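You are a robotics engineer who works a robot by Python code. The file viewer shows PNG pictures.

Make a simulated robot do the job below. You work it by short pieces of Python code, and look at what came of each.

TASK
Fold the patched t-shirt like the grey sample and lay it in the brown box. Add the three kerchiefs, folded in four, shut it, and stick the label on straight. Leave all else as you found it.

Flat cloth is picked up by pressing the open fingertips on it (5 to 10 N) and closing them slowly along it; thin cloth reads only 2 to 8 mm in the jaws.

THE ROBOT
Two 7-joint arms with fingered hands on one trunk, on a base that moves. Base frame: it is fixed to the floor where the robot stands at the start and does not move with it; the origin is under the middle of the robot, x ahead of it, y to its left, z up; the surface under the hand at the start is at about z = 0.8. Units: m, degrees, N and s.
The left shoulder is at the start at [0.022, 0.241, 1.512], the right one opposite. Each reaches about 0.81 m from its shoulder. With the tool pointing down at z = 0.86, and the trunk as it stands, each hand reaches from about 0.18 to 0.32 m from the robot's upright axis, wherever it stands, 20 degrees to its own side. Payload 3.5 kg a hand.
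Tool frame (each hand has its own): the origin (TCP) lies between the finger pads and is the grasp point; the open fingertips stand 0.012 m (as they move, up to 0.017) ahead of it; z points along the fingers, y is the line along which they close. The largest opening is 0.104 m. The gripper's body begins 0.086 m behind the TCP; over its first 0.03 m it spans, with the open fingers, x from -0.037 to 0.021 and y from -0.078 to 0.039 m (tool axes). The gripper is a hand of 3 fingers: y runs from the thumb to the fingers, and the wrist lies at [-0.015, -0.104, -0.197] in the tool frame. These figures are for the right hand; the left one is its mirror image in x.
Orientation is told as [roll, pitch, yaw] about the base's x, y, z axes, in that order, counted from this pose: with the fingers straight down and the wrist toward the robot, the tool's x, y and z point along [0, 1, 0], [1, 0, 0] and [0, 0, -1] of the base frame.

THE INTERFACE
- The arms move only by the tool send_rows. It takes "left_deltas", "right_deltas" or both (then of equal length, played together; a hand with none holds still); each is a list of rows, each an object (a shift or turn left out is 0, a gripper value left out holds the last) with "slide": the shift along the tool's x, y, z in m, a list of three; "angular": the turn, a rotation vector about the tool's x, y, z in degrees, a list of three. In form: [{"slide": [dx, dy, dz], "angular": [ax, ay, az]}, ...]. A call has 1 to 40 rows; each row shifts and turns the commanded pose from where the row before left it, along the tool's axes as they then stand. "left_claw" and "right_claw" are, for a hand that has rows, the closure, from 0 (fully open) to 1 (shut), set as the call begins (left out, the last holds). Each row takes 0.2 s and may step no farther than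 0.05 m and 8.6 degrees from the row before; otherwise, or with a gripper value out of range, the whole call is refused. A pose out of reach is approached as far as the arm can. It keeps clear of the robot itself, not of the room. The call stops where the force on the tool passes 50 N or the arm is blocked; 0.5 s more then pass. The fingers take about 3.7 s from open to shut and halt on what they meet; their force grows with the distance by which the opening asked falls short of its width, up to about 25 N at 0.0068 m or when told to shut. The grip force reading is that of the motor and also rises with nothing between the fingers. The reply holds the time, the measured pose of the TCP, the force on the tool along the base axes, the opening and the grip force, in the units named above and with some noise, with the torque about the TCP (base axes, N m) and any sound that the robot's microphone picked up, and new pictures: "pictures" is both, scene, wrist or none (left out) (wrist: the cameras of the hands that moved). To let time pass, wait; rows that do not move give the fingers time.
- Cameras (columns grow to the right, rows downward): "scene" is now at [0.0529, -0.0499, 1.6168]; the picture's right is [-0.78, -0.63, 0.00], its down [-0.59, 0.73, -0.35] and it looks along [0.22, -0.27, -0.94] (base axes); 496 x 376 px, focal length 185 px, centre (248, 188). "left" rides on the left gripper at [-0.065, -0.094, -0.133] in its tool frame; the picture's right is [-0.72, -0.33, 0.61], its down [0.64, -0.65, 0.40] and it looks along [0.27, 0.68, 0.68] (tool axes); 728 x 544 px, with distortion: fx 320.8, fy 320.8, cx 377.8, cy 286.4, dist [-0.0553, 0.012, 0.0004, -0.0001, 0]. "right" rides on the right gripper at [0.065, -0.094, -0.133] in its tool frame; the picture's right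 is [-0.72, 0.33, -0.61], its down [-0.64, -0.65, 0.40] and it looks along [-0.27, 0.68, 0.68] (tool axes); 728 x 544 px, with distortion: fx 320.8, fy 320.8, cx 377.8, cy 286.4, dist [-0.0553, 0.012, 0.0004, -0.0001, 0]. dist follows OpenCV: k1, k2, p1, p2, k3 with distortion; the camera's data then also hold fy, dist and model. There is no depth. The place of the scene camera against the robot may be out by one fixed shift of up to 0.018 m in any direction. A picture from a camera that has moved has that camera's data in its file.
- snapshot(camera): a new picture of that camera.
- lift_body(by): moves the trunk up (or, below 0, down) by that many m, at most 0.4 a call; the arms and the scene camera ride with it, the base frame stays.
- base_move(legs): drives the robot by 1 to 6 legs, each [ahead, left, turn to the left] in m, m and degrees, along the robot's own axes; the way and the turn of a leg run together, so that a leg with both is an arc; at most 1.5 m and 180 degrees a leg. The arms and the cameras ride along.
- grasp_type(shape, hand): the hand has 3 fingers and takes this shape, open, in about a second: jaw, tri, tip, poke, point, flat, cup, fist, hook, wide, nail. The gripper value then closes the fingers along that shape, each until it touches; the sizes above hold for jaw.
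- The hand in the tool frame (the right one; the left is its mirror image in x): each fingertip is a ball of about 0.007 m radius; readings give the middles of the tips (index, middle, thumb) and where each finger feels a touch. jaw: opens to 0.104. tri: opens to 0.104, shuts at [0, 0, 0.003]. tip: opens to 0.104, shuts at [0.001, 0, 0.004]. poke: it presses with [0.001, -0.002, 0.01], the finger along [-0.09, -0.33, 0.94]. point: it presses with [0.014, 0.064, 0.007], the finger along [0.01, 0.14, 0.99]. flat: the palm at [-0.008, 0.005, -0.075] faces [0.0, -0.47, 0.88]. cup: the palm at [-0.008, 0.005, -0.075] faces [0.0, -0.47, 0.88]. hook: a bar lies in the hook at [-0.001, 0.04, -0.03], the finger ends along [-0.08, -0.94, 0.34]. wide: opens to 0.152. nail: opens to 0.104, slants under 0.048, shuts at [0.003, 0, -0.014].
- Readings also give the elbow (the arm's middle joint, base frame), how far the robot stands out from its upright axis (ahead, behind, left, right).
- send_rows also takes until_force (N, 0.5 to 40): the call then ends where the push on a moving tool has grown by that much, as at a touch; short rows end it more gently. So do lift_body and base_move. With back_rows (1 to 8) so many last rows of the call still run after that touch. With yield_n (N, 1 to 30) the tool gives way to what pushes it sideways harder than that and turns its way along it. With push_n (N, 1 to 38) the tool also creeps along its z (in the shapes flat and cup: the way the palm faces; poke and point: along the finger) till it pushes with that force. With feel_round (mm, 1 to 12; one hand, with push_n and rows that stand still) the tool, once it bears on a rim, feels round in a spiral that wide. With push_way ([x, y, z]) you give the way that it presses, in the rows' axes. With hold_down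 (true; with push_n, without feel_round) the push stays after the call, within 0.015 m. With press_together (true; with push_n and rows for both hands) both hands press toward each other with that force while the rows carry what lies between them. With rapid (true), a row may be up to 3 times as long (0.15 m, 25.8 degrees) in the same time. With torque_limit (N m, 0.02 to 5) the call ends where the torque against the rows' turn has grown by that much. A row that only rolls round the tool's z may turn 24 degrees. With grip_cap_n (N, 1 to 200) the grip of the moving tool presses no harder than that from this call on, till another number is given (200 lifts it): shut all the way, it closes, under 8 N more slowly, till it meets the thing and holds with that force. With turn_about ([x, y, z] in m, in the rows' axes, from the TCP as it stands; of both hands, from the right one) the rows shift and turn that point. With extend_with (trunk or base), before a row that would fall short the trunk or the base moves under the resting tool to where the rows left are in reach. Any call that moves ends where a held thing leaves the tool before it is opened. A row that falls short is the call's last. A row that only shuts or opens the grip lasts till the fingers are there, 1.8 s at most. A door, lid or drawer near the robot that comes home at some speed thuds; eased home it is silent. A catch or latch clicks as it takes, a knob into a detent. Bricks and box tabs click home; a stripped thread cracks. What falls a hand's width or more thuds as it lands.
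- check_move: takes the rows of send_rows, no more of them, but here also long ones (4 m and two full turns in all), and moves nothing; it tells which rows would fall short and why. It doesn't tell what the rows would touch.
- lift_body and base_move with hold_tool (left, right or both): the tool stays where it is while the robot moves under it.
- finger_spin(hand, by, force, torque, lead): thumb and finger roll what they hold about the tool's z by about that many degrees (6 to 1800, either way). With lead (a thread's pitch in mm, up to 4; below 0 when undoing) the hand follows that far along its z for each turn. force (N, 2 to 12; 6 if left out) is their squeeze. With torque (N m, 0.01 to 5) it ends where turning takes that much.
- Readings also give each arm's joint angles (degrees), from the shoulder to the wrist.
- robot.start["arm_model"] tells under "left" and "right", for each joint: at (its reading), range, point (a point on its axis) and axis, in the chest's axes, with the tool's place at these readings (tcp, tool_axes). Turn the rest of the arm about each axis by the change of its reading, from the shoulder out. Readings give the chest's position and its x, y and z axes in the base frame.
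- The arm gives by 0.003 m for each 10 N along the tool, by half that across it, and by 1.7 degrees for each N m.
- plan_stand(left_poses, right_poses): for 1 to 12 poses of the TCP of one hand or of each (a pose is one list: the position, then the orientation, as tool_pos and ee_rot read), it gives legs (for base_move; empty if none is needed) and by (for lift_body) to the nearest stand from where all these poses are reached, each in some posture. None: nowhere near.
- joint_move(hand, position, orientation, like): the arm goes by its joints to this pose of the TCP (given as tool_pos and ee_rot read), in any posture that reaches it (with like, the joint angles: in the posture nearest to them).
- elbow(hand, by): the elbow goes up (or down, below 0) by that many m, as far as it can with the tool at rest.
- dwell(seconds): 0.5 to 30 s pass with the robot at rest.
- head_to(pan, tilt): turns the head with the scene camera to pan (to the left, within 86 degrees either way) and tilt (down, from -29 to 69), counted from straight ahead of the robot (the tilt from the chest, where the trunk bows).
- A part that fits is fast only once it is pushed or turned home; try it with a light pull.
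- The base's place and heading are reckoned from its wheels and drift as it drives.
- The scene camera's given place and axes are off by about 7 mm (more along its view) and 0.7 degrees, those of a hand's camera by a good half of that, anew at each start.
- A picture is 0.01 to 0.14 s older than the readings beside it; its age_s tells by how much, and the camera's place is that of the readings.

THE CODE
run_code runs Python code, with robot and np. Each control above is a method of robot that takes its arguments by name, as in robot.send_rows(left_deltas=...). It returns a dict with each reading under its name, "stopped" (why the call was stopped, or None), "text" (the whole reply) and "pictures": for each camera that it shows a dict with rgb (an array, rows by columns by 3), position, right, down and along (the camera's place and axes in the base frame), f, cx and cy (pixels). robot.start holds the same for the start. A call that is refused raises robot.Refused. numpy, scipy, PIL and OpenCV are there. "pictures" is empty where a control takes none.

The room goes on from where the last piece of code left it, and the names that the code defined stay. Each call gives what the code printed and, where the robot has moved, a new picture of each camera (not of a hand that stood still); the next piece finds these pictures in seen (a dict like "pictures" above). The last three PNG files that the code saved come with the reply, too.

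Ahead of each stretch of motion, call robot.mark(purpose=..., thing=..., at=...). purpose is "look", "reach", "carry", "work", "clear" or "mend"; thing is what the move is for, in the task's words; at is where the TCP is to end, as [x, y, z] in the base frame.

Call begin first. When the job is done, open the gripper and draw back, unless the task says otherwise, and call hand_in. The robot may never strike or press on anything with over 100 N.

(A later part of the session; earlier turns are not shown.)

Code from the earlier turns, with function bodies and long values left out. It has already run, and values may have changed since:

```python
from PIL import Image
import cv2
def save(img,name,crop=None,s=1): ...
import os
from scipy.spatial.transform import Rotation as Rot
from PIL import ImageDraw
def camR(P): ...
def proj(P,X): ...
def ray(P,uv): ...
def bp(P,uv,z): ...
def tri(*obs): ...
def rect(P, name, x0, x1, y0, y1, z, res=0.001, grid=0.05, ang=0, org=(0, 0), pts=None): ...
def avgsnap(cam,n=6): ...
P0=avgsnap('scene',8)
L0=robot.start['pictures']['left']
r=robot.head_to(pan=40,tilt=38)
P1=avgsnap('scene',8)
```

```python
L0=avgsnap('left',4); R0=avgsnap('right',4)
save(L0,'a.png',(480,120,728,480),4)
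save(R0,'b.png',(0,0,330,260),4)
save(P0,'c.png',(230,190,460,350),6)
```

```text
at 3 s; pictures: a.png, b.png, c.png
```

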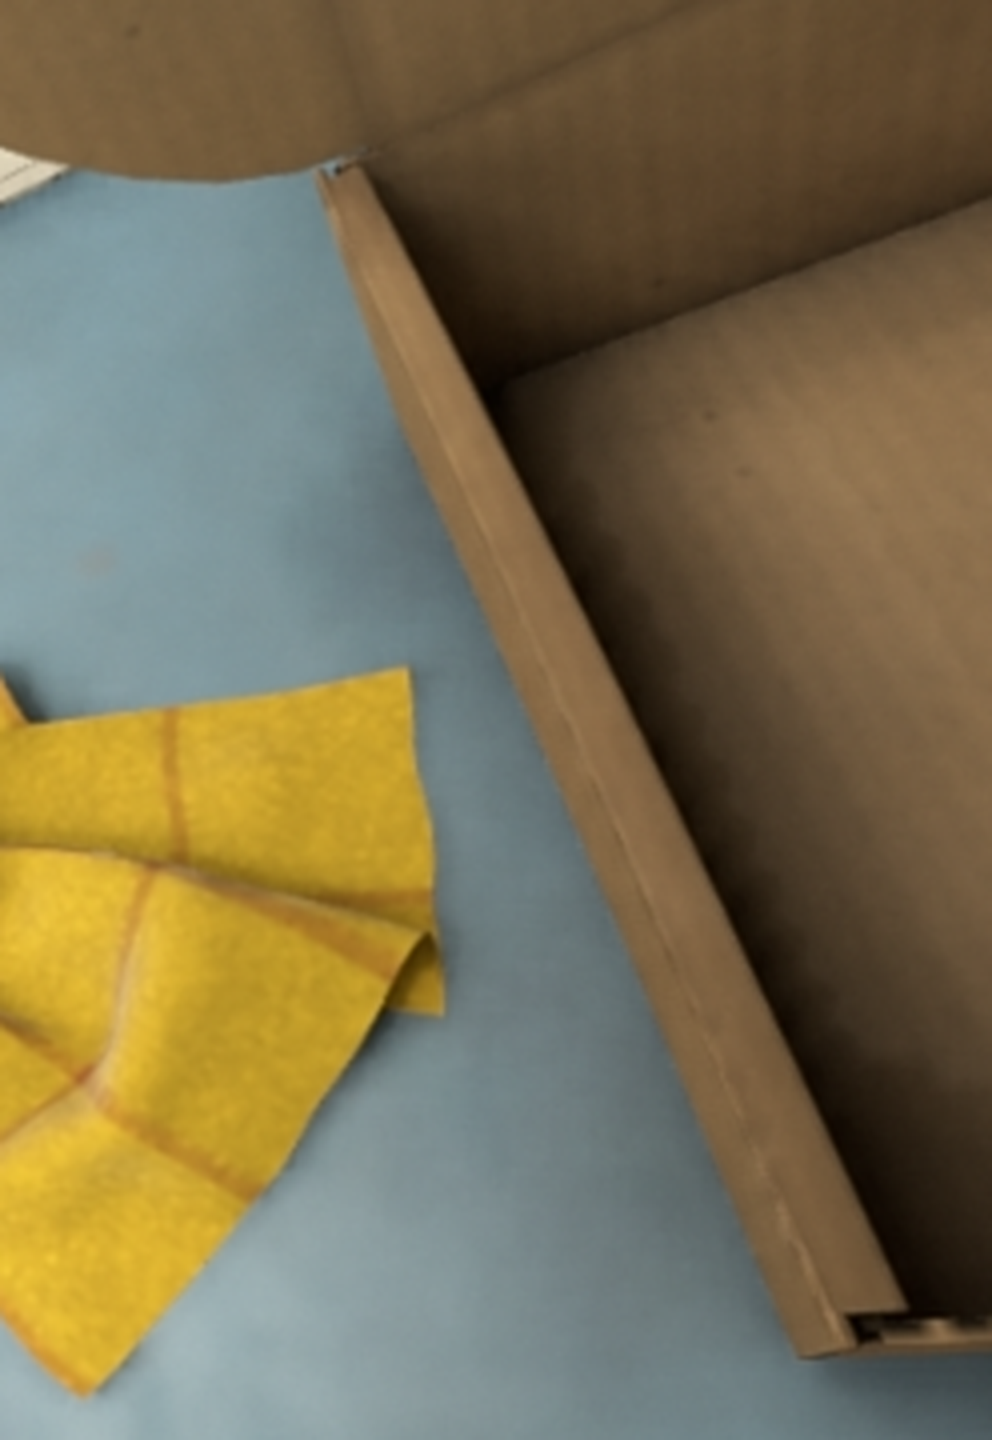

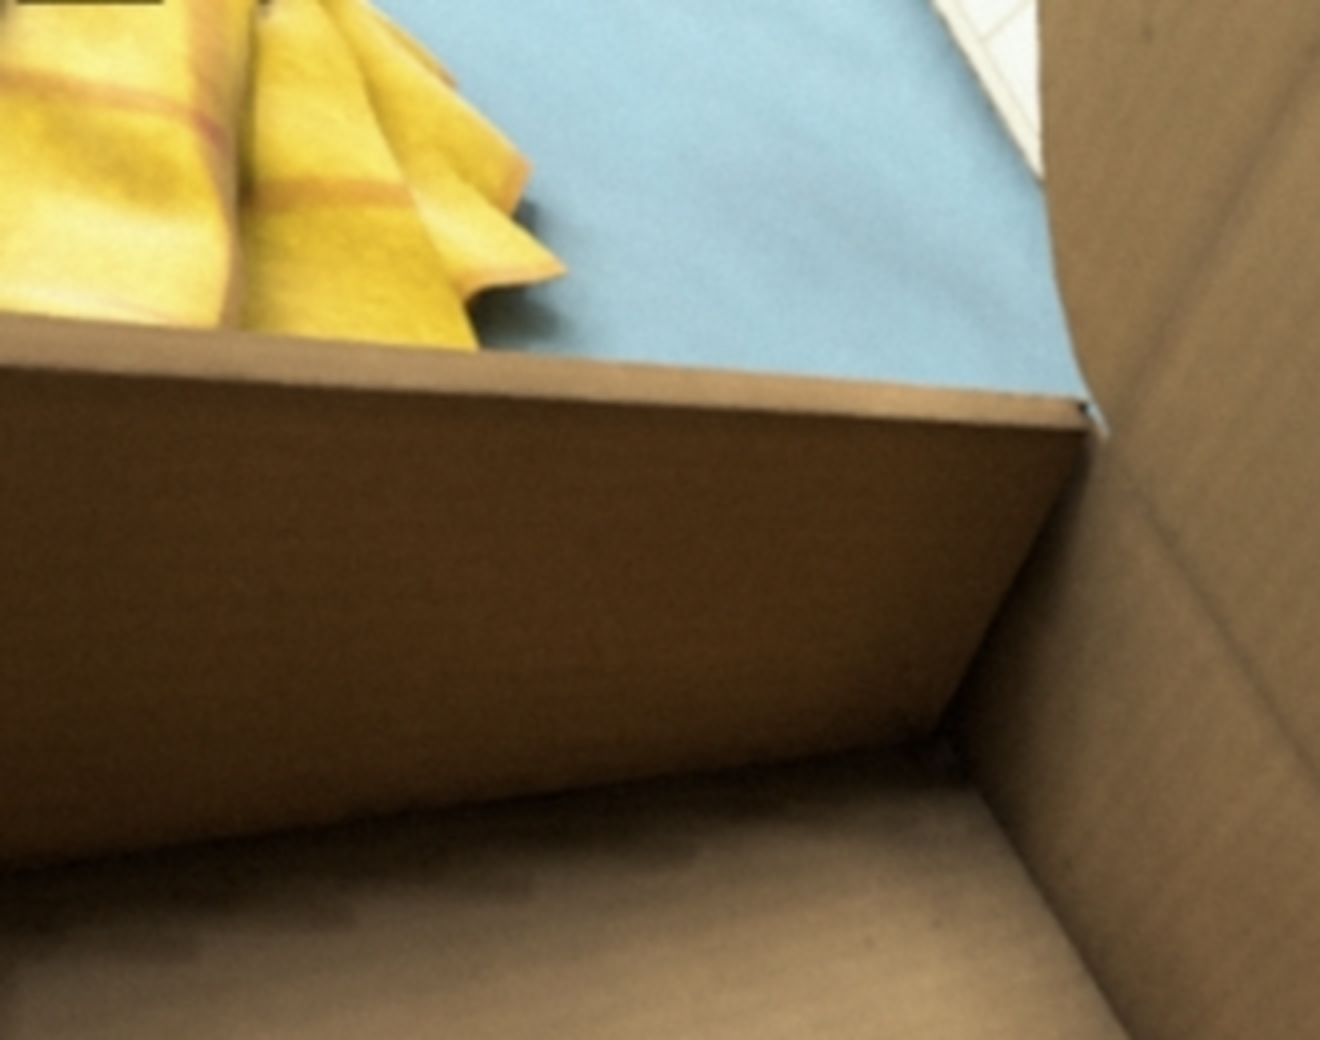

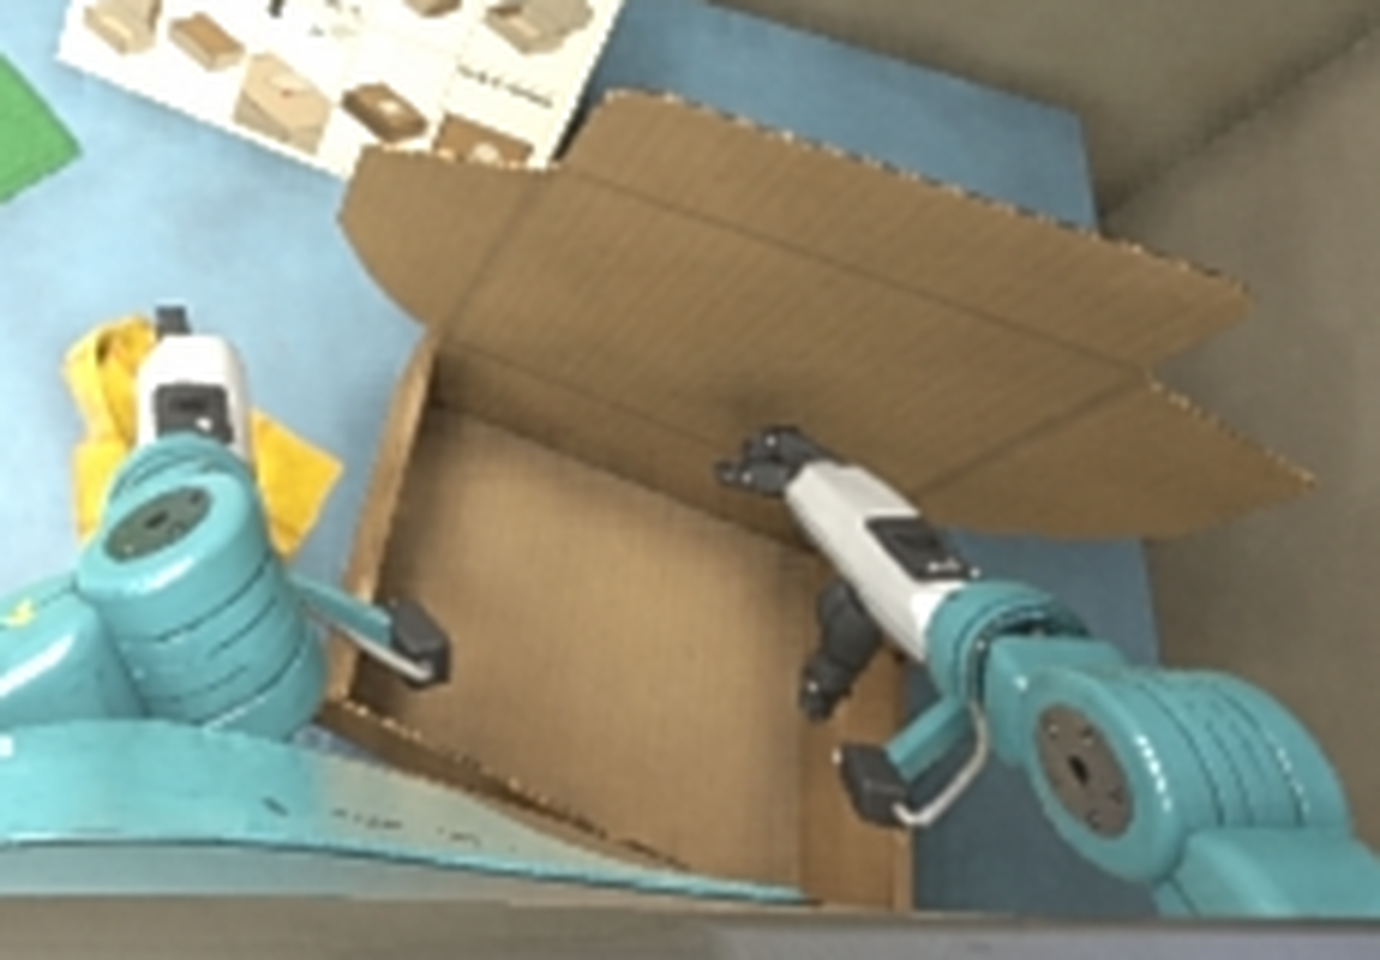

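```python
def c2(uv,crop,s): return np.array(crop[:2])+np.array(uv)/s
cl=((480,120),4); cr=((0,0),4); cs=((230,190),6)
print('rear-left inner top',tri((L0,c2((358,166),*cl)),(R0,c2((1088,430),*cr))))
print('rear-left inner top 3',tri((L0,c2((358,166),*cl)),(R0,c2((1088,430),*cr)),(P0,c2((440,335),*cs))))
print('front-left outer top',tri((L0,c2((850,1345),*cl)),(P0,c2((328,700),*cs))))
print('yellow corner',tri((L0,c2((407,668),*cl)),(P0,c2((343,467),*cs))))
print('spot', tri((L0,c2((132,31),*cl)),(R0,c2((1147,33),*cr))))
print('floor spot', tri((L0,c2((710,415),*cl)),(R0,c2((870,942),*cr))))
print('hem L',tri((L0,(202,485)),(P0,(40+327/3.5,110+456/3.5))))
print('hem R',tri((L0,(319,487)),(P0,(40+530/3.5,110+560/3.5))))
print('board corner',tri((L0,(230+523/4.5,1060/4.5)),(P0,(220+19.3,135+64.8))))
print('floor rear-left',bp(R0,c2((945,735),*cr),0.803))
print('floor rear-right',bp(R0,(367,397),0.803),bp(P0,c2((815,550),*cs),0.803))
import inspect
_src=rect
def rect(P,name,x0,x1,y0,y1,z,res=0.001,grid=0.05,ang=0,org=(0,0),pts=None,gain=1.0):
    xs=np.arange(x1,x0,-res)-res/2; ys=np.arange(y1,y0,-res)-res/2
    XX,YY=np.meshgrid(xs,ys,indexing='ij')
    c,s=np.cos(np.radians(ang)),np.sin(np.radians(ang))
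    W=np.stack([org[0]+c*XX.ravel()-s*YY.ravel(),org[1]+s*XX.ravel()+c*YY.ravel(),np.full(XX.size,z)],1)
    u=(proj(P,W)-0.5).astype(np.float32).reshape(len(xs),len(ys),2)
    img=cv2.remap(P['rgb'],u[...,0],u[...,1],cv2.INTER_CUBIC)
    if gain!=1: img=np.clip(img*gain,0,255).astype(np.uint8)
    if name is None: return img
    im=Image.fromarray(img); d=ImageDraw.Draw(im,'RGBA')
    if grid:
        for x in np.arange(np.ceil(x0/grid)*grid,x1,grid):
            r=(x1-x)/res; d.line([(0,r),(im.width,r)],fill=(255,0,0,60)); d.text((2,r),'%.2f'%x,fill=(255,0,0,255))
        for y in np.arange(np.ceil(y0/grid)*grid,y1,grid):
            r=(y1-y)/res; d.line([(r,0),(r,im.height)],fill=(255,0,0,60)); d.text((r+1,2),'%.2f'%y,fill=(255,0,0,255))
    if pts is not None:
        for p in pts:
            cx,cy=(y1-p[1])/res,(x1-p[0])/res; d.ellipse([cx-3,cy-3,cx+3,cy+3],outline=(0,0,255,255))
    im.save(name); return img
TA=-23.7
rect(P0,'a.png',0.1,1.05,-0.7,1.35,0.8,res=0.0013,grid=0.1,ang=TA);
```

```text
rear-left inner top (array([ 0.3871, -0.2254,  0.9125]), [array([-0.1, -0.1]), array([-0.1,  0.1])])
rear-left inner top 3 (array([ 0.4023, -0.2262,  0.9046]), [array([-9.7, -1.4]), array([6.9, 3.3]), array([-0. ,  2.4])])
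front-left outer top (array([ 0.1867, -0.1174,  0.9773]), [array([-21.8,  -2. ]), array([1.9, 1.3])])
yellow corner (array([ 0.3919, -0.1953,  0.6812]), [array([-0.2,  0.2]), array([ 0.1, -0. ])])
spot (array([ 0.4007, -0.1992,  0.9719]), [array([0.1, 0.5]), array([ 0.5, -0.2])])
floor spot (array([ 0.3309, -0.256 ,  0.8182]), [array([3.1, 5.6]), array([ 5.9, -3.4])])
hem L (array([0.4728, 0.5554, 0.7959]), [array([-0.4, -6.2]), array([-1.2,  2.3])])
hem R (array([0.3391, 0.2484, 0.7942]), [array([-1.8, -7.2]), array([-0.6,  2.3])])
board corner (array([0.7379, 0.0511, 0.7813]), [array([ 0. , -0.1]), array([-0.,  0.])])
floor rear-left [[ 0.3995 -0.2234  0.803 ]]
floor rear-right [[ 0.2952 -0.4632  0.803 ]] [[ 0.3008 -0.4904  0.803 ]]
at 3 s; pictures: a.png
```

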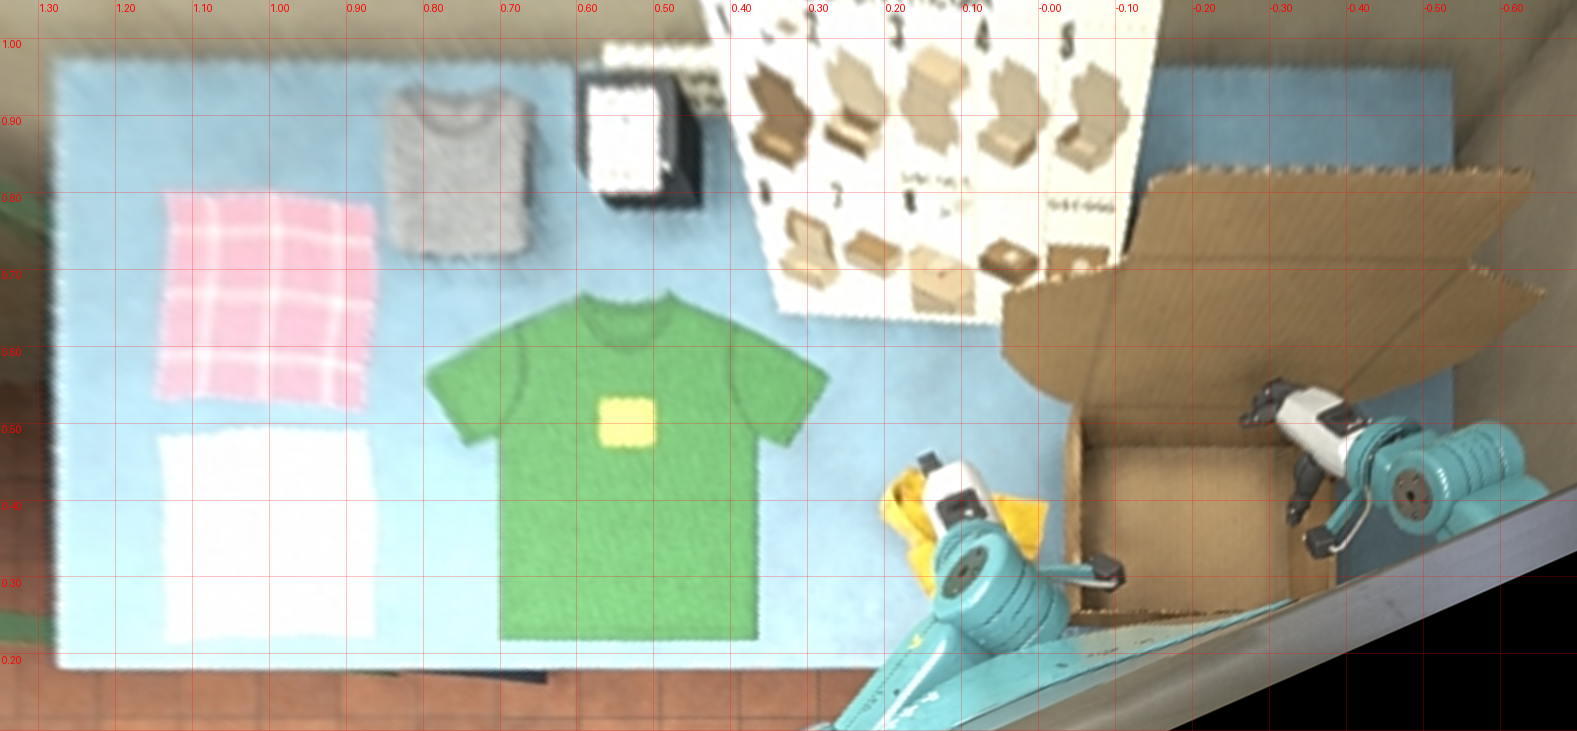

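```python
RB=np.array([[0,1,0],[1,0,0],[0,0,-1]],float).T
def Rrpy(rpy): return Rot.from_euler('xyz',rpy,degrees=True).as_matrix()@RB
def rpy_of(R): return Rot.from_matrix(R@RB.T).as_euler('xyz',degrees=True)
def Rz(a): return Rot.from_euler('z',a,degrees=True).as_matrix()
def W(p): return Rz(TA)@np.array(p,float)      # table frame -> base frame
def T(p): return (Rz(-TA)@np.array(p,float).T).T
def RT(yaw=0,pitch=0,roll=0):
    # pitch>0: fingers lean forward (along tool +y heading), roll about heading
    return Rz(TA+yaw)@Rot.from_euler('y',-pitch,degrees=True).as_matrix()@Rot.from_euler('x',roll,degrees=True).as_matrix()@RB
def pose(p,yaw=0,pitch=0,roll=0): return [float(x) for x in list(W(p))+list(rpy_of(RT(yaw,pitch,roll)))]
for nm,l,rr in [('shirt',[pose((0.62,0.66,0.81)),pose((0.24,0.68,0.81))],[pose((0.62,0.41,0.81)),pose((0.24,0.39,0.81))]),
 ('shirt hi',[pose((0.62,0.66,0.81)),pose((0.24,0.68,0.81)),pose((0.6,0.66,1.25),pitch=60)],[pose((0.62,0.41,0.81)),pose((0.24,0.39,0.81))]),
 ('pink',[pose((0.78,1.12,0.81))],[pose((0.78,0.88,0.81))]),
 ('pink2',[pose((0.54,1.12,0.81))],[pose((0.54,0.88,0.81))]),
 ('label',None,[pose((0.8,0.52,0.88))]),
 ('far',None,[pose((0.92,0.52,0.81))]),
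 ]:
    kw={}
    if l: kw['left_poses']=l
    if rr: kw['right_poses']=rr
    try:
        o=robot.plan_stand(**kw); print(nm,o['text'] if o else o)
    except Exception as e: print(nm,e)
print(o.keys())
```

```text
shirt legs: None
by: None
shirt hi legs: None
by: None
pink legs: [[1.05, 1.05, 0.0], [0.0, 0.0, -60.0]]
by: -0.4
pink2 legs: [[0.3, 0.6, 0.0]]
by: -0.4
label legs: [[0.225, 0.3, 0.0], [0.0, 0.0, 30.0]]
by: -0.3
far legs: [[0.225, 0.375, 0.0], [0.0, 0.0, 60.0]]
by: -0.4
dict_keys(['stopped', 'text', 'legs', 'by', 'pictures'])
at 3 s; pictures: scene
```

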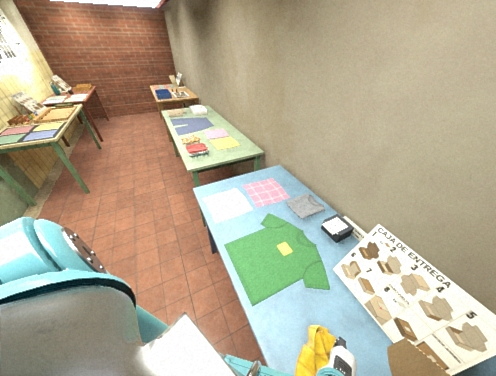

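```python
AM=robot.start['arm_model']
from scipy.optimize import least_squares
def _rod(a,t):
    K=np.array([[0,-a[2],a[1]],[a[2],0,-a[0]],[-a[1],a[0],0]]); return np.eye(3)+np.sin(t)*K+(1-np.cos(t))*K@K
AMn={h:dict(at=np.array(AM[h]['at']),pt=np.array(AM[h]['point']),ax=np.array([np.array(a)/np.linalg.norm(a) for a in AM[h]['axis']]),tcp=np.array(AM[h]['tcp']),R=np.array(AM[h]['tool_axes']).T,rg=np.array(AM[h]['range'])) for h in AM}
def fk(h,q,full=False):
    m=AMn[h]; R=np.eye(3); t=np.zeros(3); pts=[]; axs=[]
    for i in range(7):
        pts.append(R@m['pt'][i]+t); axs.append(R@m['ax'][i])
        Ri=_rod(m['ax'][i],np.radians(q[i]-m['at'][i])); ti=m['pt'][i]-Ri@m['pt'][i]
        t=R@ti+t; R=R@Ri
    p=R@m['tcp']+t; Rt=R@m['R']
    return (p,Rt,np.array(pts),np.array(axs)) if full else (p,Rt)
def ik(h,p,R,q0,it=80,marg=2):
    m=AMn[h]; q=np.array(q0,float); lo=m['rg'][:,0]+marg; hi=m['rg'][:,1]-marg; q=np.clip(q,lo,hi)
    for k in range(it):
        pp,RR,pts,axs=fk(h,q,True)
        e=np.r_[p-pp,0.2*Rot.from_matrix(R@RR.T).as_rotvec()]
        if np.linalg.norm(e)<3e-4: break
        J=np.r_[np.cross(axs,pp-pts).T,0.2*axs.T]
        free=np.ones(7,bool)
        for _ in range(3):
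            Jf=J*free; dq=np.degrees(Jf.T@np.linalg.solve(Jf@Jf.T+1e-4*np.eye(6),e))
            bad=((q<=lo+1e-6)&(dq<0))|((q>=hi-1e-6)&(dq>0))
            if not bad.any(): break
            free&=~bad
        dq*=min(1,15/max(1e-9,np.abs(dq).max())); q=np.clip(q+dq,lo,hi)
    return q,np.linalg.norm(e)
qs=[20,25,0,80,20,-20,0]
print(fk('right',[0,0,0,2,0,0,0],True)[2])
# reach map: right hand, robot frame
for cz in (1.4,1.3,1.2):
  for yaw,pitch in ((0,0),(0,20),(30,0),(60,0),(90,0)):
    s=''
    for y in (-0.4,-0.25,-0.12,0.0):
        ok=[]
        for x in np.arange(0.15,0.85,0.025):
            R=Rz(-TA)@RT(yaw,pitch); q,e=ik('right',np.array([x,y,0.81-cz]),R,qs)
            if e<1e-3: ok.append(x)
        s+=' y%.2f: %s'%(y,('%.2f-%.2f'%(min(ok),max(ok)) if ok else '--'))
    print(cz,yaw,pitch,s)
```

```text
[[ 0.02   -0.1735  0.    ]
 [ 0.02   -0.2405  0.    ]
 [ 0.02   -0.2405 -0.0905]
 [ 0.0487 -0.2405 -0.3016]
 [ 0.0231 -0.2405 -0.3916]
 [ 0.0297 -0.2405 -0.5808]
 [ 0.0315 -0.2405 -0.6358]]
1.4 0 0  y-0.40: 0.15-0.50 y-0.25: 0.15-0.55 y-0.12: 0.15-0.52 y0.00: 0.15-0.47
1.4 0 20  y-0.40: 0.15-0.52 y-0.25: 0.15-0.55 y-0.12: 0.15-0.55 y0.00: 0.15-0.47
1.4 30 0  y-0.40: 0.15-0.45 y-0.25: 0.15-0.52 y-0.12: 0.15-0.52 y0.00: 0.15-0.47
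1.4 60 0  y-0.40: 0.15-0.40 y-0.25: 0.15-0.47 y-0.12: 0.15-0.47 y0.00: 0.15-0.45
1.4 90 0  y-0.40: 0.15-0.32 y-0.25: 0.15-0.40 y-0.12: 0.15-0.42 y0.00: 0.15-0.40
1.3 0 0  y-0.40: 0.15-0.57 y-0.25: 0.15-0.62 y-0.12: 0.15-0.60 y0.00: 0.15-0.57
1.3 0 20  y-0.40: 0.15-0.62 y-0.25: 0.15-0.65 y-0.12: 0.15-0.62 y0.00: 0.15-0.60
1.3 30 0  y-0.40: 0.15-0.55 y-0.25: 0.15-0.60 y-0.12: 0.15-0.60 y0.00: 0.15-0.57
1.3 60 0  y-0.40: 0.15-0.47 y-0.25: 0.15-0.55 y-0.12: 0.15-0.55 y0.00: 0.15-0.52
1.3 90 0  y-0.40: 0.15-0.42 y-0.25: 0.15-0.47 y-0.12: 0.15-0.50 y0.00: 0.15-0.47
1.2 0 0  y-0.40: 0.15-0.62 y-0.25: 0.27-0.67 y-0.12: 0.25-0.65 y0.00: 0.15-0.62
1.2 0 20  y-0.40: 0.15-0.67 y-0.25: 0.22-0.70 y-0.12: 0.15-0.70 y0.00: 0.15-0.65
1.2 30 0  y-0.40: 0.15-0.60 y-0.25: 0.25-0.62 y-0.12: 0.25-0.65 y0.00: 0.15-0.62
1.2 60 0  y-0.40: 0.15-0.52 y-0.25: 0.17-0.60 y-0.12: 0.22-0.60 y0.00: 0.15-0.57
1.2 90 0  y-0.40: 0.15-0.47 y-0.25: 0.15-0.52 y-0.12: 0.17-0.55 y0.00: 0.15-0.52
at 3 s; pictures: none, as the robot has not moved
```

```python
from scipy.spatial.transform import Slerp
from scipy.interpolate import PchipInterpolator, CubicSpline
ST=dict(robot.start); ST.update(r)
def upd(o):
    global ST
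    if o and 'left_tool_pos' in o: ST={k:v for k,v in o.items()}
    return o
def cur(h): return np.array(ST[h+'_tool_pos'],float),Rrpy(ST[h+'_ee_rot'])
def curT(h): return T(cur(h)[0])
def eul(R):
    # yaw,pitch,roll as in RT
    y,p,r_=Rot.from_matrix(Rz(-TA)@R@RB.T).as_euler('ZYX',degrees=True); return np.array([y,-p,r_])
def rows_of(start,poses):
    p,R=start; out=[]
    for q,Q in poses:
        out.append({'slide':[float(x) for x in R.T@(q-p)],'angular':[float(x) for x in Rot.from_matrix(R.T@Q).as_rotvec(degrees=True)]}); p,R=q,Q
    return out
def dense(starts,wps,step=0.04,astep=7.5,n=None,smooth=True,ease=True):
    # wps: {hand:[(pT,(yaw,pitch,roll) or R or None),...]} equal lengths; returns per-row poses in base frame
    hs=list(wps); K=len(wps[hs[0]]); Ps={};Rs={}
    for h in hs:
        P=[starts[h][0]];Rr=[starts[h][1]]
        for p,o in wps[h]:
            P.append(W(p) if p is not None else P[-1])
            Rr.append(Rr[-1] if o is None else (o if np.ndim(o)==2 else RT(*o)))
        Ps[h]=np.array(P);Rs[h]=Rot.from_matrix(np.array(Rr))
    seg=np.array([max(max(np.linalg.norm(Ps[h][i+1]-Ps[h][i])/step,np.degrees((Rs[h][i].inv()*Rs[h][i+1]).magnitude())/astep,1e-3) for h in hs) for i in range(K)])
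    t=np.r_[0,np.cumsum(seg)]
    N=n or max(1,int(np.ceil(t[-1])))
    while True:
        s=np.arange(1,N+1)/N
        if ease and N>=5: s=0.6*s+0.4*(3*s*s-2*s**3)
        tt=np.clip(s*t[-1],0,t[-1]); out={}; ok=True
        for h in hs:
            pp=PchipInterpolator(t,Ps[h])(tt) if (smooth and K>1) else np.stack([np.interp(tt,t,Ps[h][:,j]) for j in range(3)],1)
            RR=Slerp(t,Rs[h])(tt).as_matrix()
            out[h]=list(zip(pp,RR))
            for rw in rows_of(starts[h],out[h]):
                if np.linalg.norm(rw['slide'])>0.0495 or np.linalg.norm(rw['angular'])>8.5: ok=False
        if ok: return out
        N+=1
def brief(o,hs=('left','right')):
    s='t=%.1f stopped=%s'%(o.get('clock',-1),o.get('stopped'))
    for h in hs:
        if h+'_tool_pos' in o:
            s+='\n %s T=%s ypr=%s F=%s w=%.4f gf=%.1f q=%s'%(h,np.round(T(o[h+'_tool_pos']),4),np.round(eul(Rrpy(o[h+'_ee_rot'])),1),np.round(T(o[h+'_wrist_force']),1),o[h+'_width'],o[h+'_finger_force'],np.round(o[h+'_joint angles']).astype(int))
    known=('clock','left_tool_pos','left_ee_rot','left_wrist','left_width','left_finger_force','left_shape','left_fingertips','left_joint','left_elbow','right_tool_pos','right_ee_rot','right_wrist','right_width','right_finger_force','right_shape','right_fingertips','right_joint','right_elbow','trunk travel','robot x','stands out','chest','head pan')
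    ex=[l for l in o['text'].split('\n') if not l.startswith(known)]
    if ex: s+='\n '+' | '.join(ex)
    print(s)
def body(o=None):
    o=o or ST; x,y,hd=o['robot x, y, heading']
    print('base T',np.round(T([x,y,0]),3),'hd',round(hd-TA,1),'chest T',np.round(T(o['chest position']),3),'axes',o['chest axes'],'travel',o['trunk travel left (down, up)'],'out',o['stands out'],'elbows',np.round(T(o['left_elbow']),3),np.round(T(o['right_elbow']),3))
def mk(left=None,right=None,**kw):
    wps={h:w for h,w in (('left',left),('right',right)) if w is not None}
    starts={h:cur(h) for h in wps}
    d=dense(starts,wps,**kw)
    return {h+'_deltas':rows_of(starts[h],d[h]) for h in wps}
def chk(left=None,right=None,**kw):
    a=mk(left,right,**kw); n=len(list(a.values())[0])
    if n>40:
        kw=dict(kw); kw['step']=0.05; kw['astep']=8.4; a=mk(left,right,**kw); a={k:v[:40] for k,v in a.items()}
    o=robot.check_move(**a); print(n,'rows:',o['text']); return o
def go(left=None,right=None,step=0.04,astep=7.5,n=None,smooth=True,ease=True,quiet=False,**kw):
    a=mk(left,right,step=step,astep=astep,n=n,smooth=smooth,ease=ease); N=len(list(a.values())[0])
    k=int(np.ceil(N/40)); sz=int(np.ceil(N/k))
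    for i in range(0,N,sz):
        o=upd(robot.send_rows(**{x:v[i:i+sz] for x,v in a.items()},**kw))
        if o['stopped']: break
    if not quiet: brief(o,[h[:-7] for h in a])
    return o
def mark(purpose,thing,pT): robot.mark(purpose=purpose,thing=thing,at=[float(round(x,3)) for x in W(pT)])
print(curT('left'),curT('right'),eul(cur('left')[1]))
def RB2T(p): return T(p)
lw=[(T([0.30,0.17,1.06]),(-TA,0,0))]; rw=[(T([0.27,-0.19,1.06]),(-TA,0,0))]
chk(lw,rw)
```

```text
[0.2739 0.0729 1.0223] [ 0.3743 -0.2471  0.9447] [23.7 -0.   0. ]
6 rows: every row is in reach
left fingertips at the last pose, as now bent (base frame): [[0.358, 0.164, 1.057], [0.359, 0.181, 1.056], [0.241, 0.17, 1.058]]
right fingertips at the last pose, as now bent (base frame): [[0.328, -0.184, 1.057], [0.329, -0.201, 1.056], [0.211, -0.19, 1.058]]
at 3 s; pictures: scene
```

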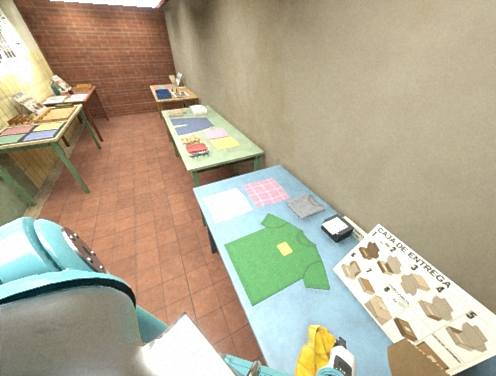

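```python
mark("reach","the patched t-shirt",(0.32,0.715,1.12))
lw=[(T([0.32,0.18,1.12]),(-TA,0,0))]; rw=[(T([0.30,-0.18,1.12]),(-TA,0,0))]
o=go(lw,rw)
o=upd(robot.base_move(legs=[[0,0,TA-0.3],[-0.01,0.535,0]])); brief(o); body()
o=upd(robot.head_to(pan=0,tilt=55))
```

```text
t=5.1 stopped=None
 left T=[0.2207 0.2929 1.1203] ypr=[23.7 -0.   0. ] F=[-0.8 -0.7  0. ] w=0.1036 gf=0.0 q=[  2  38 -40 134   1 -84  53]
 right T=[ 0.3469 -0.0446  1.1203] ypr=[23.6 -0.  -0.1] F=[ 0.2 -0.  -0.3] w=0.1036 gf=0.1 q=[-18  14 -18 138  -8 -82  23]
 left joints allow a turn about the tool's z of: [280.0, -60.0] | right joints allow a turn about the tool's z of: [30.0, -300.0]
t=9.5 stopped=None
 left T=[0.3153 0.7016 1.1205] ypr=[-0.3 -0.   0.1] F=[-1.2 -0.1  0.5] w=0.1036 gf=0.1 q=[  2  38 -40 135   1 -84  53]
 right T=[0.2939 0.3419 1.1199] ypr=[-0.3 -0.   0. ] F=[ 0.3 -0.1 -0.1] w=0.1036 gf=0.1 q=[-18  14 -18 138  -8 -82  23]
base T [-0.002  0.524  0.   ] hd -0.1 chest T [-0.003  0.523  1.512] axes [[0.9139, -0.4059, -0.0051], [0.4059, 0.9139, 0.001], [0.0043, -0.003, 1.0]] travel [-0.606, 0.149] out [0.4, 0.24, 0.49, 0.37] elbows [0.046 0.938 1.264] [-0.052  0.222  1.222]
at 11 s; pictures: scene, right, left
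```

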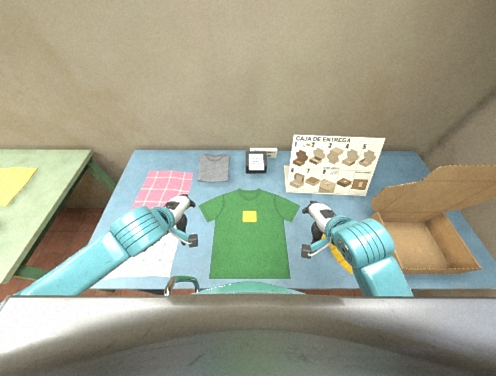

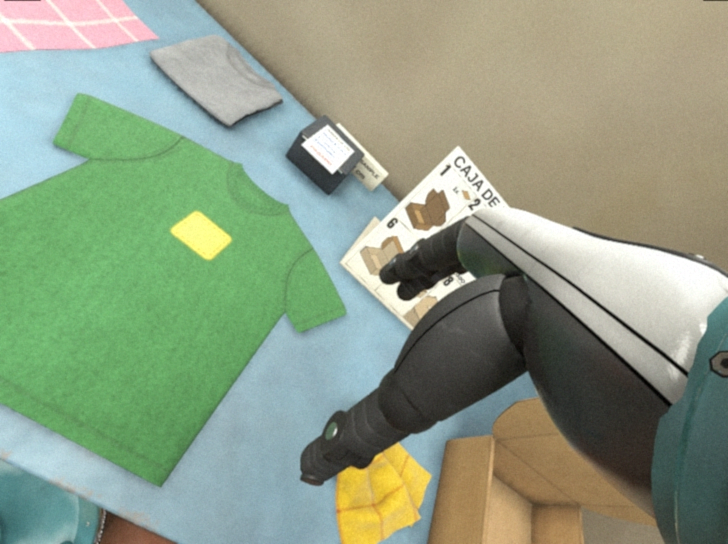

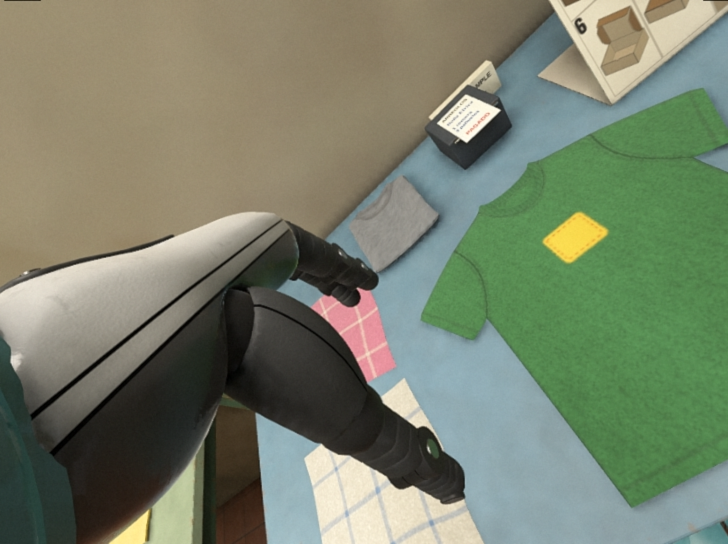

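```python
L1=avgsnap('left',6); R1=avgsnap('right',6); P2=avgsnap('scene',6)
def rT(P,name,u0,u1,v0,v1,z=0.8,res=0.001,grid=0.05,**k): return rect(P,name,u0,u1,v0,v1,z,res=res,grid=grid,ang=TA,**k)
def view(P,name,at,fov=25,size=900,up=(0,0,1),gain=1.0):
    # re-aim the picture at a point (table frame), upright
    a=W(at)-P['position']; a/=np.linalg.norm(a); rt=np.cross(a,W(up)); rt/=np.linalg.norm(rt); dn=np.cross(a,rt)
    f=size/2/np.tan(np.radians(fov/2)); g=(np.arange(size)+.5-size/2)/f
    X,Y=np.meshgrid(g,g); D=a+X[...,None]*rt+Y[...,None]*dn
    u=(proj(P,P['position']+D.reshape(-1,3))-0.5).astype(np.float32).reshape(size,size,2)
    img=cv2.remap(P['rgb'],u[...,0],u[...,1],cv2.INTER_LANCZOS4)
    if gain!=1: img=np.clip(img*gain,0,255).astype(np.uint8)
    V=dict(rgb=img,position=P['position'],right=rt,down=dn,along=a,f=f,cx=size/2,cy=size/2)
    if name: Image.fromarray(img).save(name)
    return V
def hcat(name,*ims):
    ims=[i['rgb'] if isinstance(i,dict) else i for i in ims]; H=max(i.shape[0] for i in ims)
    Image.fromarray(np.hstack([np.pad(i,((0,H-i.shape[0]),(0,4),(0,0))) for i in ims])).save(name)
hcat('a.png',view(L1,None,(0.82,0.76,0.81),22,800),view(R1,None,(0.82,0.76,0.81),22,800))
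hcat('b.png',view(L1,None,(0.85,0.5,0.86),22,800),view(R1,None,(0.85,0.5,0.86),22,800))
hcat('c.png',rT(L1,'t.png',0.15,0.98,0.2,0.95),rT(R1,'t.png',0.15,0.98,0.2,0.95))
```

```text
at 11 s; pictures: b.png, t.png, c.png
```

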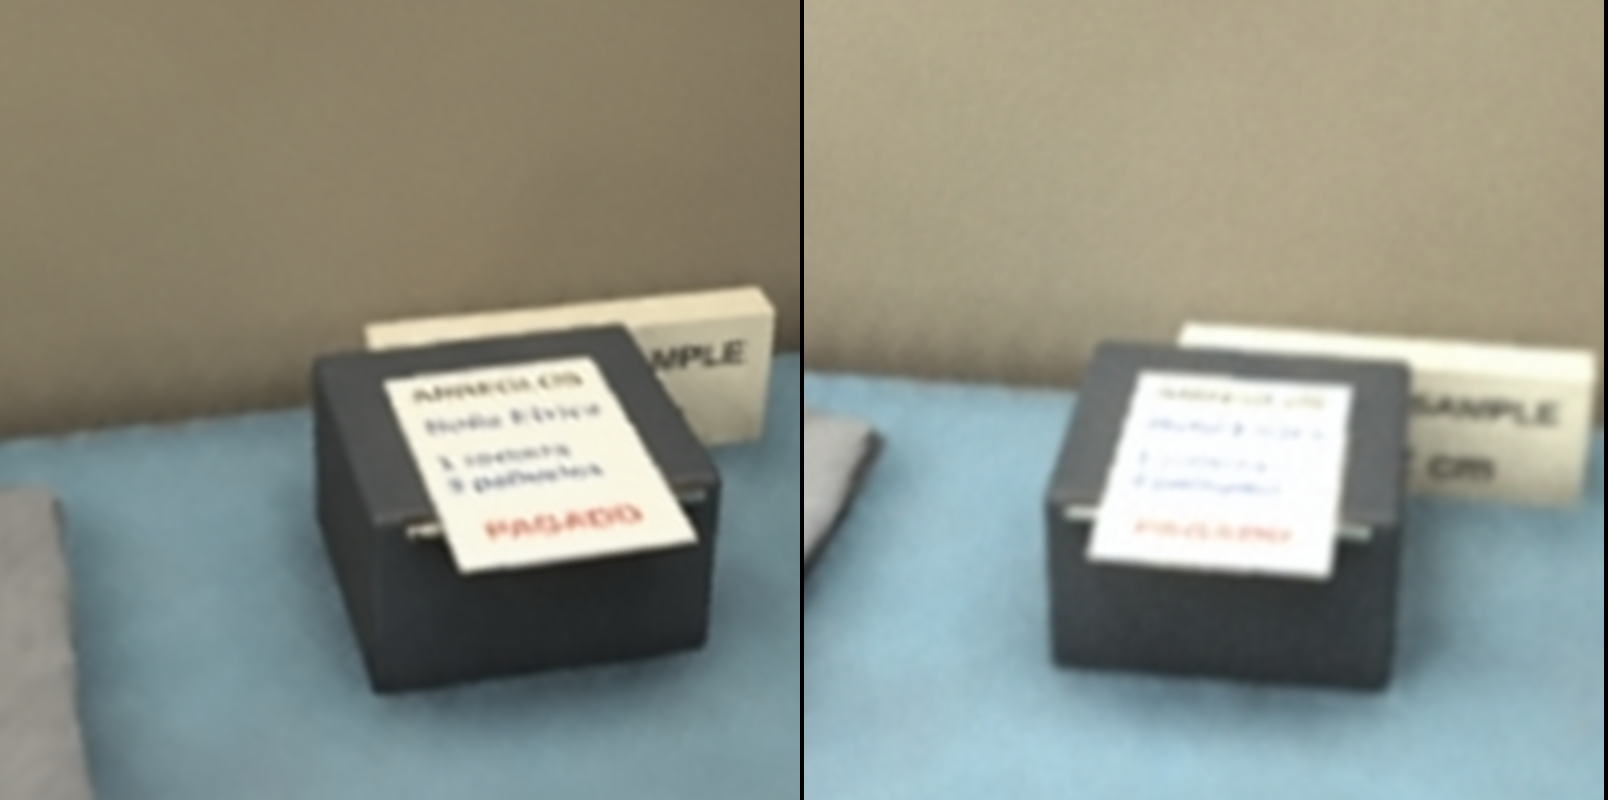

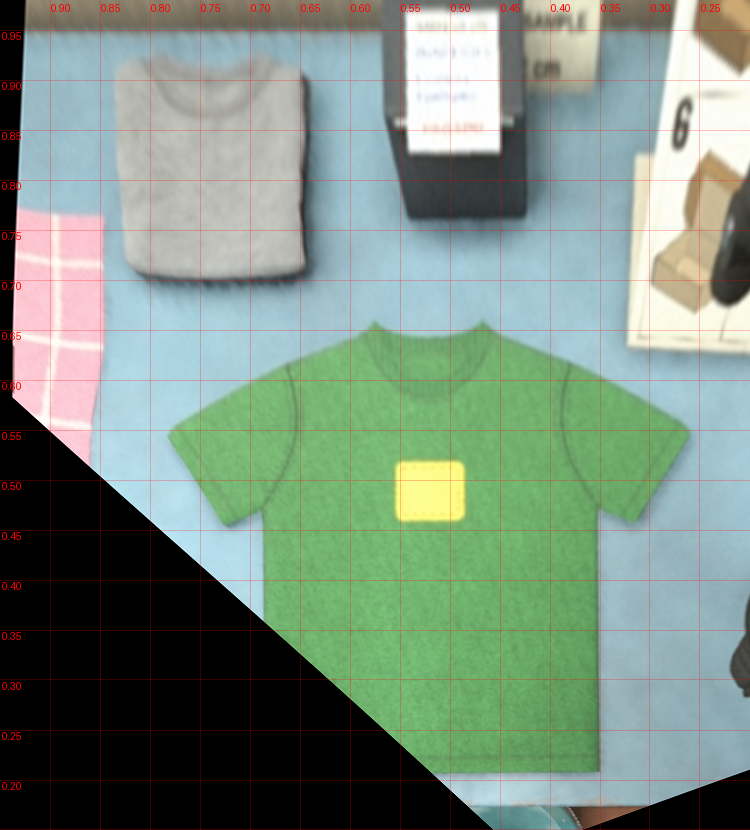

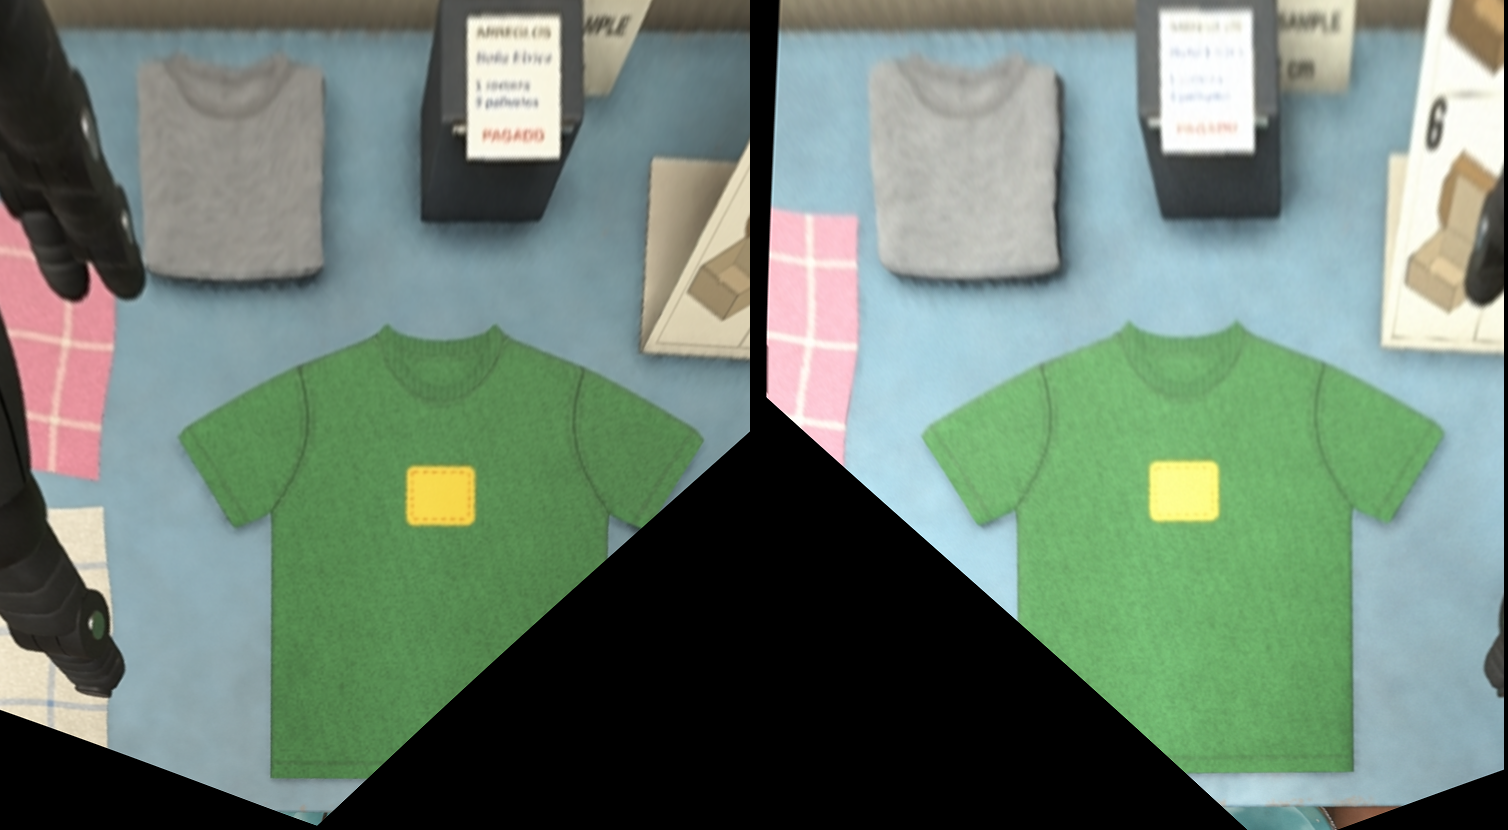

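View /workdir/runs/start0/a.png

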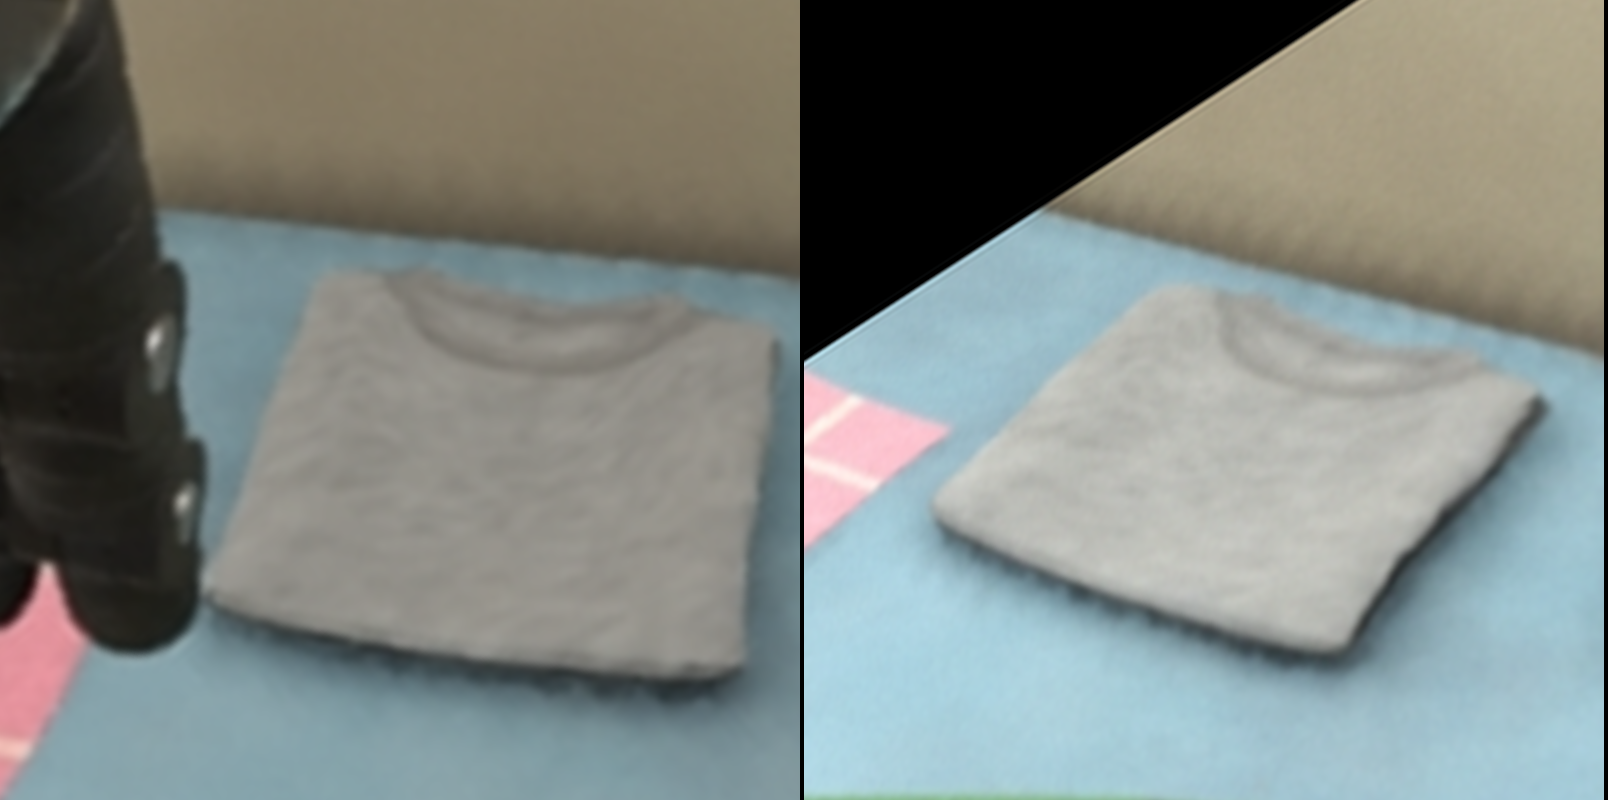

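```python
mark("reach","the patched t-shirt",(0.315,0.70,0.94))
o=upd(robot.lift_body(by=-0.18)); brief(o); body()
L2=avgsnap('left',4); R2=avgsnap('right',4); P3=avgsnap('scene',6)
hcat('a.png',rT(L2,None,0.15,0.98,0.2,0.95),rT(R2,None,0.15,0.98,0.2,0.95))
hcat('b.png',view(L2,None,(0.85,0.47,0.84),22,700),view(R2,None,(0.85,0.47,0.84),22,700))
hcat('c.png',view(L2,None,(0.82,0.76,0.81),24,700),view(R2,None,(0.82,0.76,0.81),24,700))
```

```text
t=13.8 stopped=None
 left T=[0.3153 0.7033 0.9407] ypr=[-0.2 -0.   0.1] F=[-0.4 -0.6 -0.2] w=0.1036 gf=0.0 q=[ -9  25 -26 137  -5 -84  36]
 right T=[0.2937 0.3436 0.9408] ypr=[-0.3 -0.  -0.1] F=[0.4 0.1 0.3] w=0.1036 gf=0.1 q=[-21   8 -15 140 -10 -80  16]
base T [-0.003  0.525  0.   ] hd -0.1 chest T [0.012 0.525 1.332] axes [[0.9128, -0.4054, -0.0491], [0.4058, 0.9139, 0.0], [0.0449, -0.0199, 0.9988]] travel [-0.426, 0.329] out [0.4, 0.24, 0.43, 0.33] elbows [0.001 0.883 1.053] [-0.063  0.253  1.044]
at 14 s; pictures: scene, right, left, a.png, b.png, c.png
```

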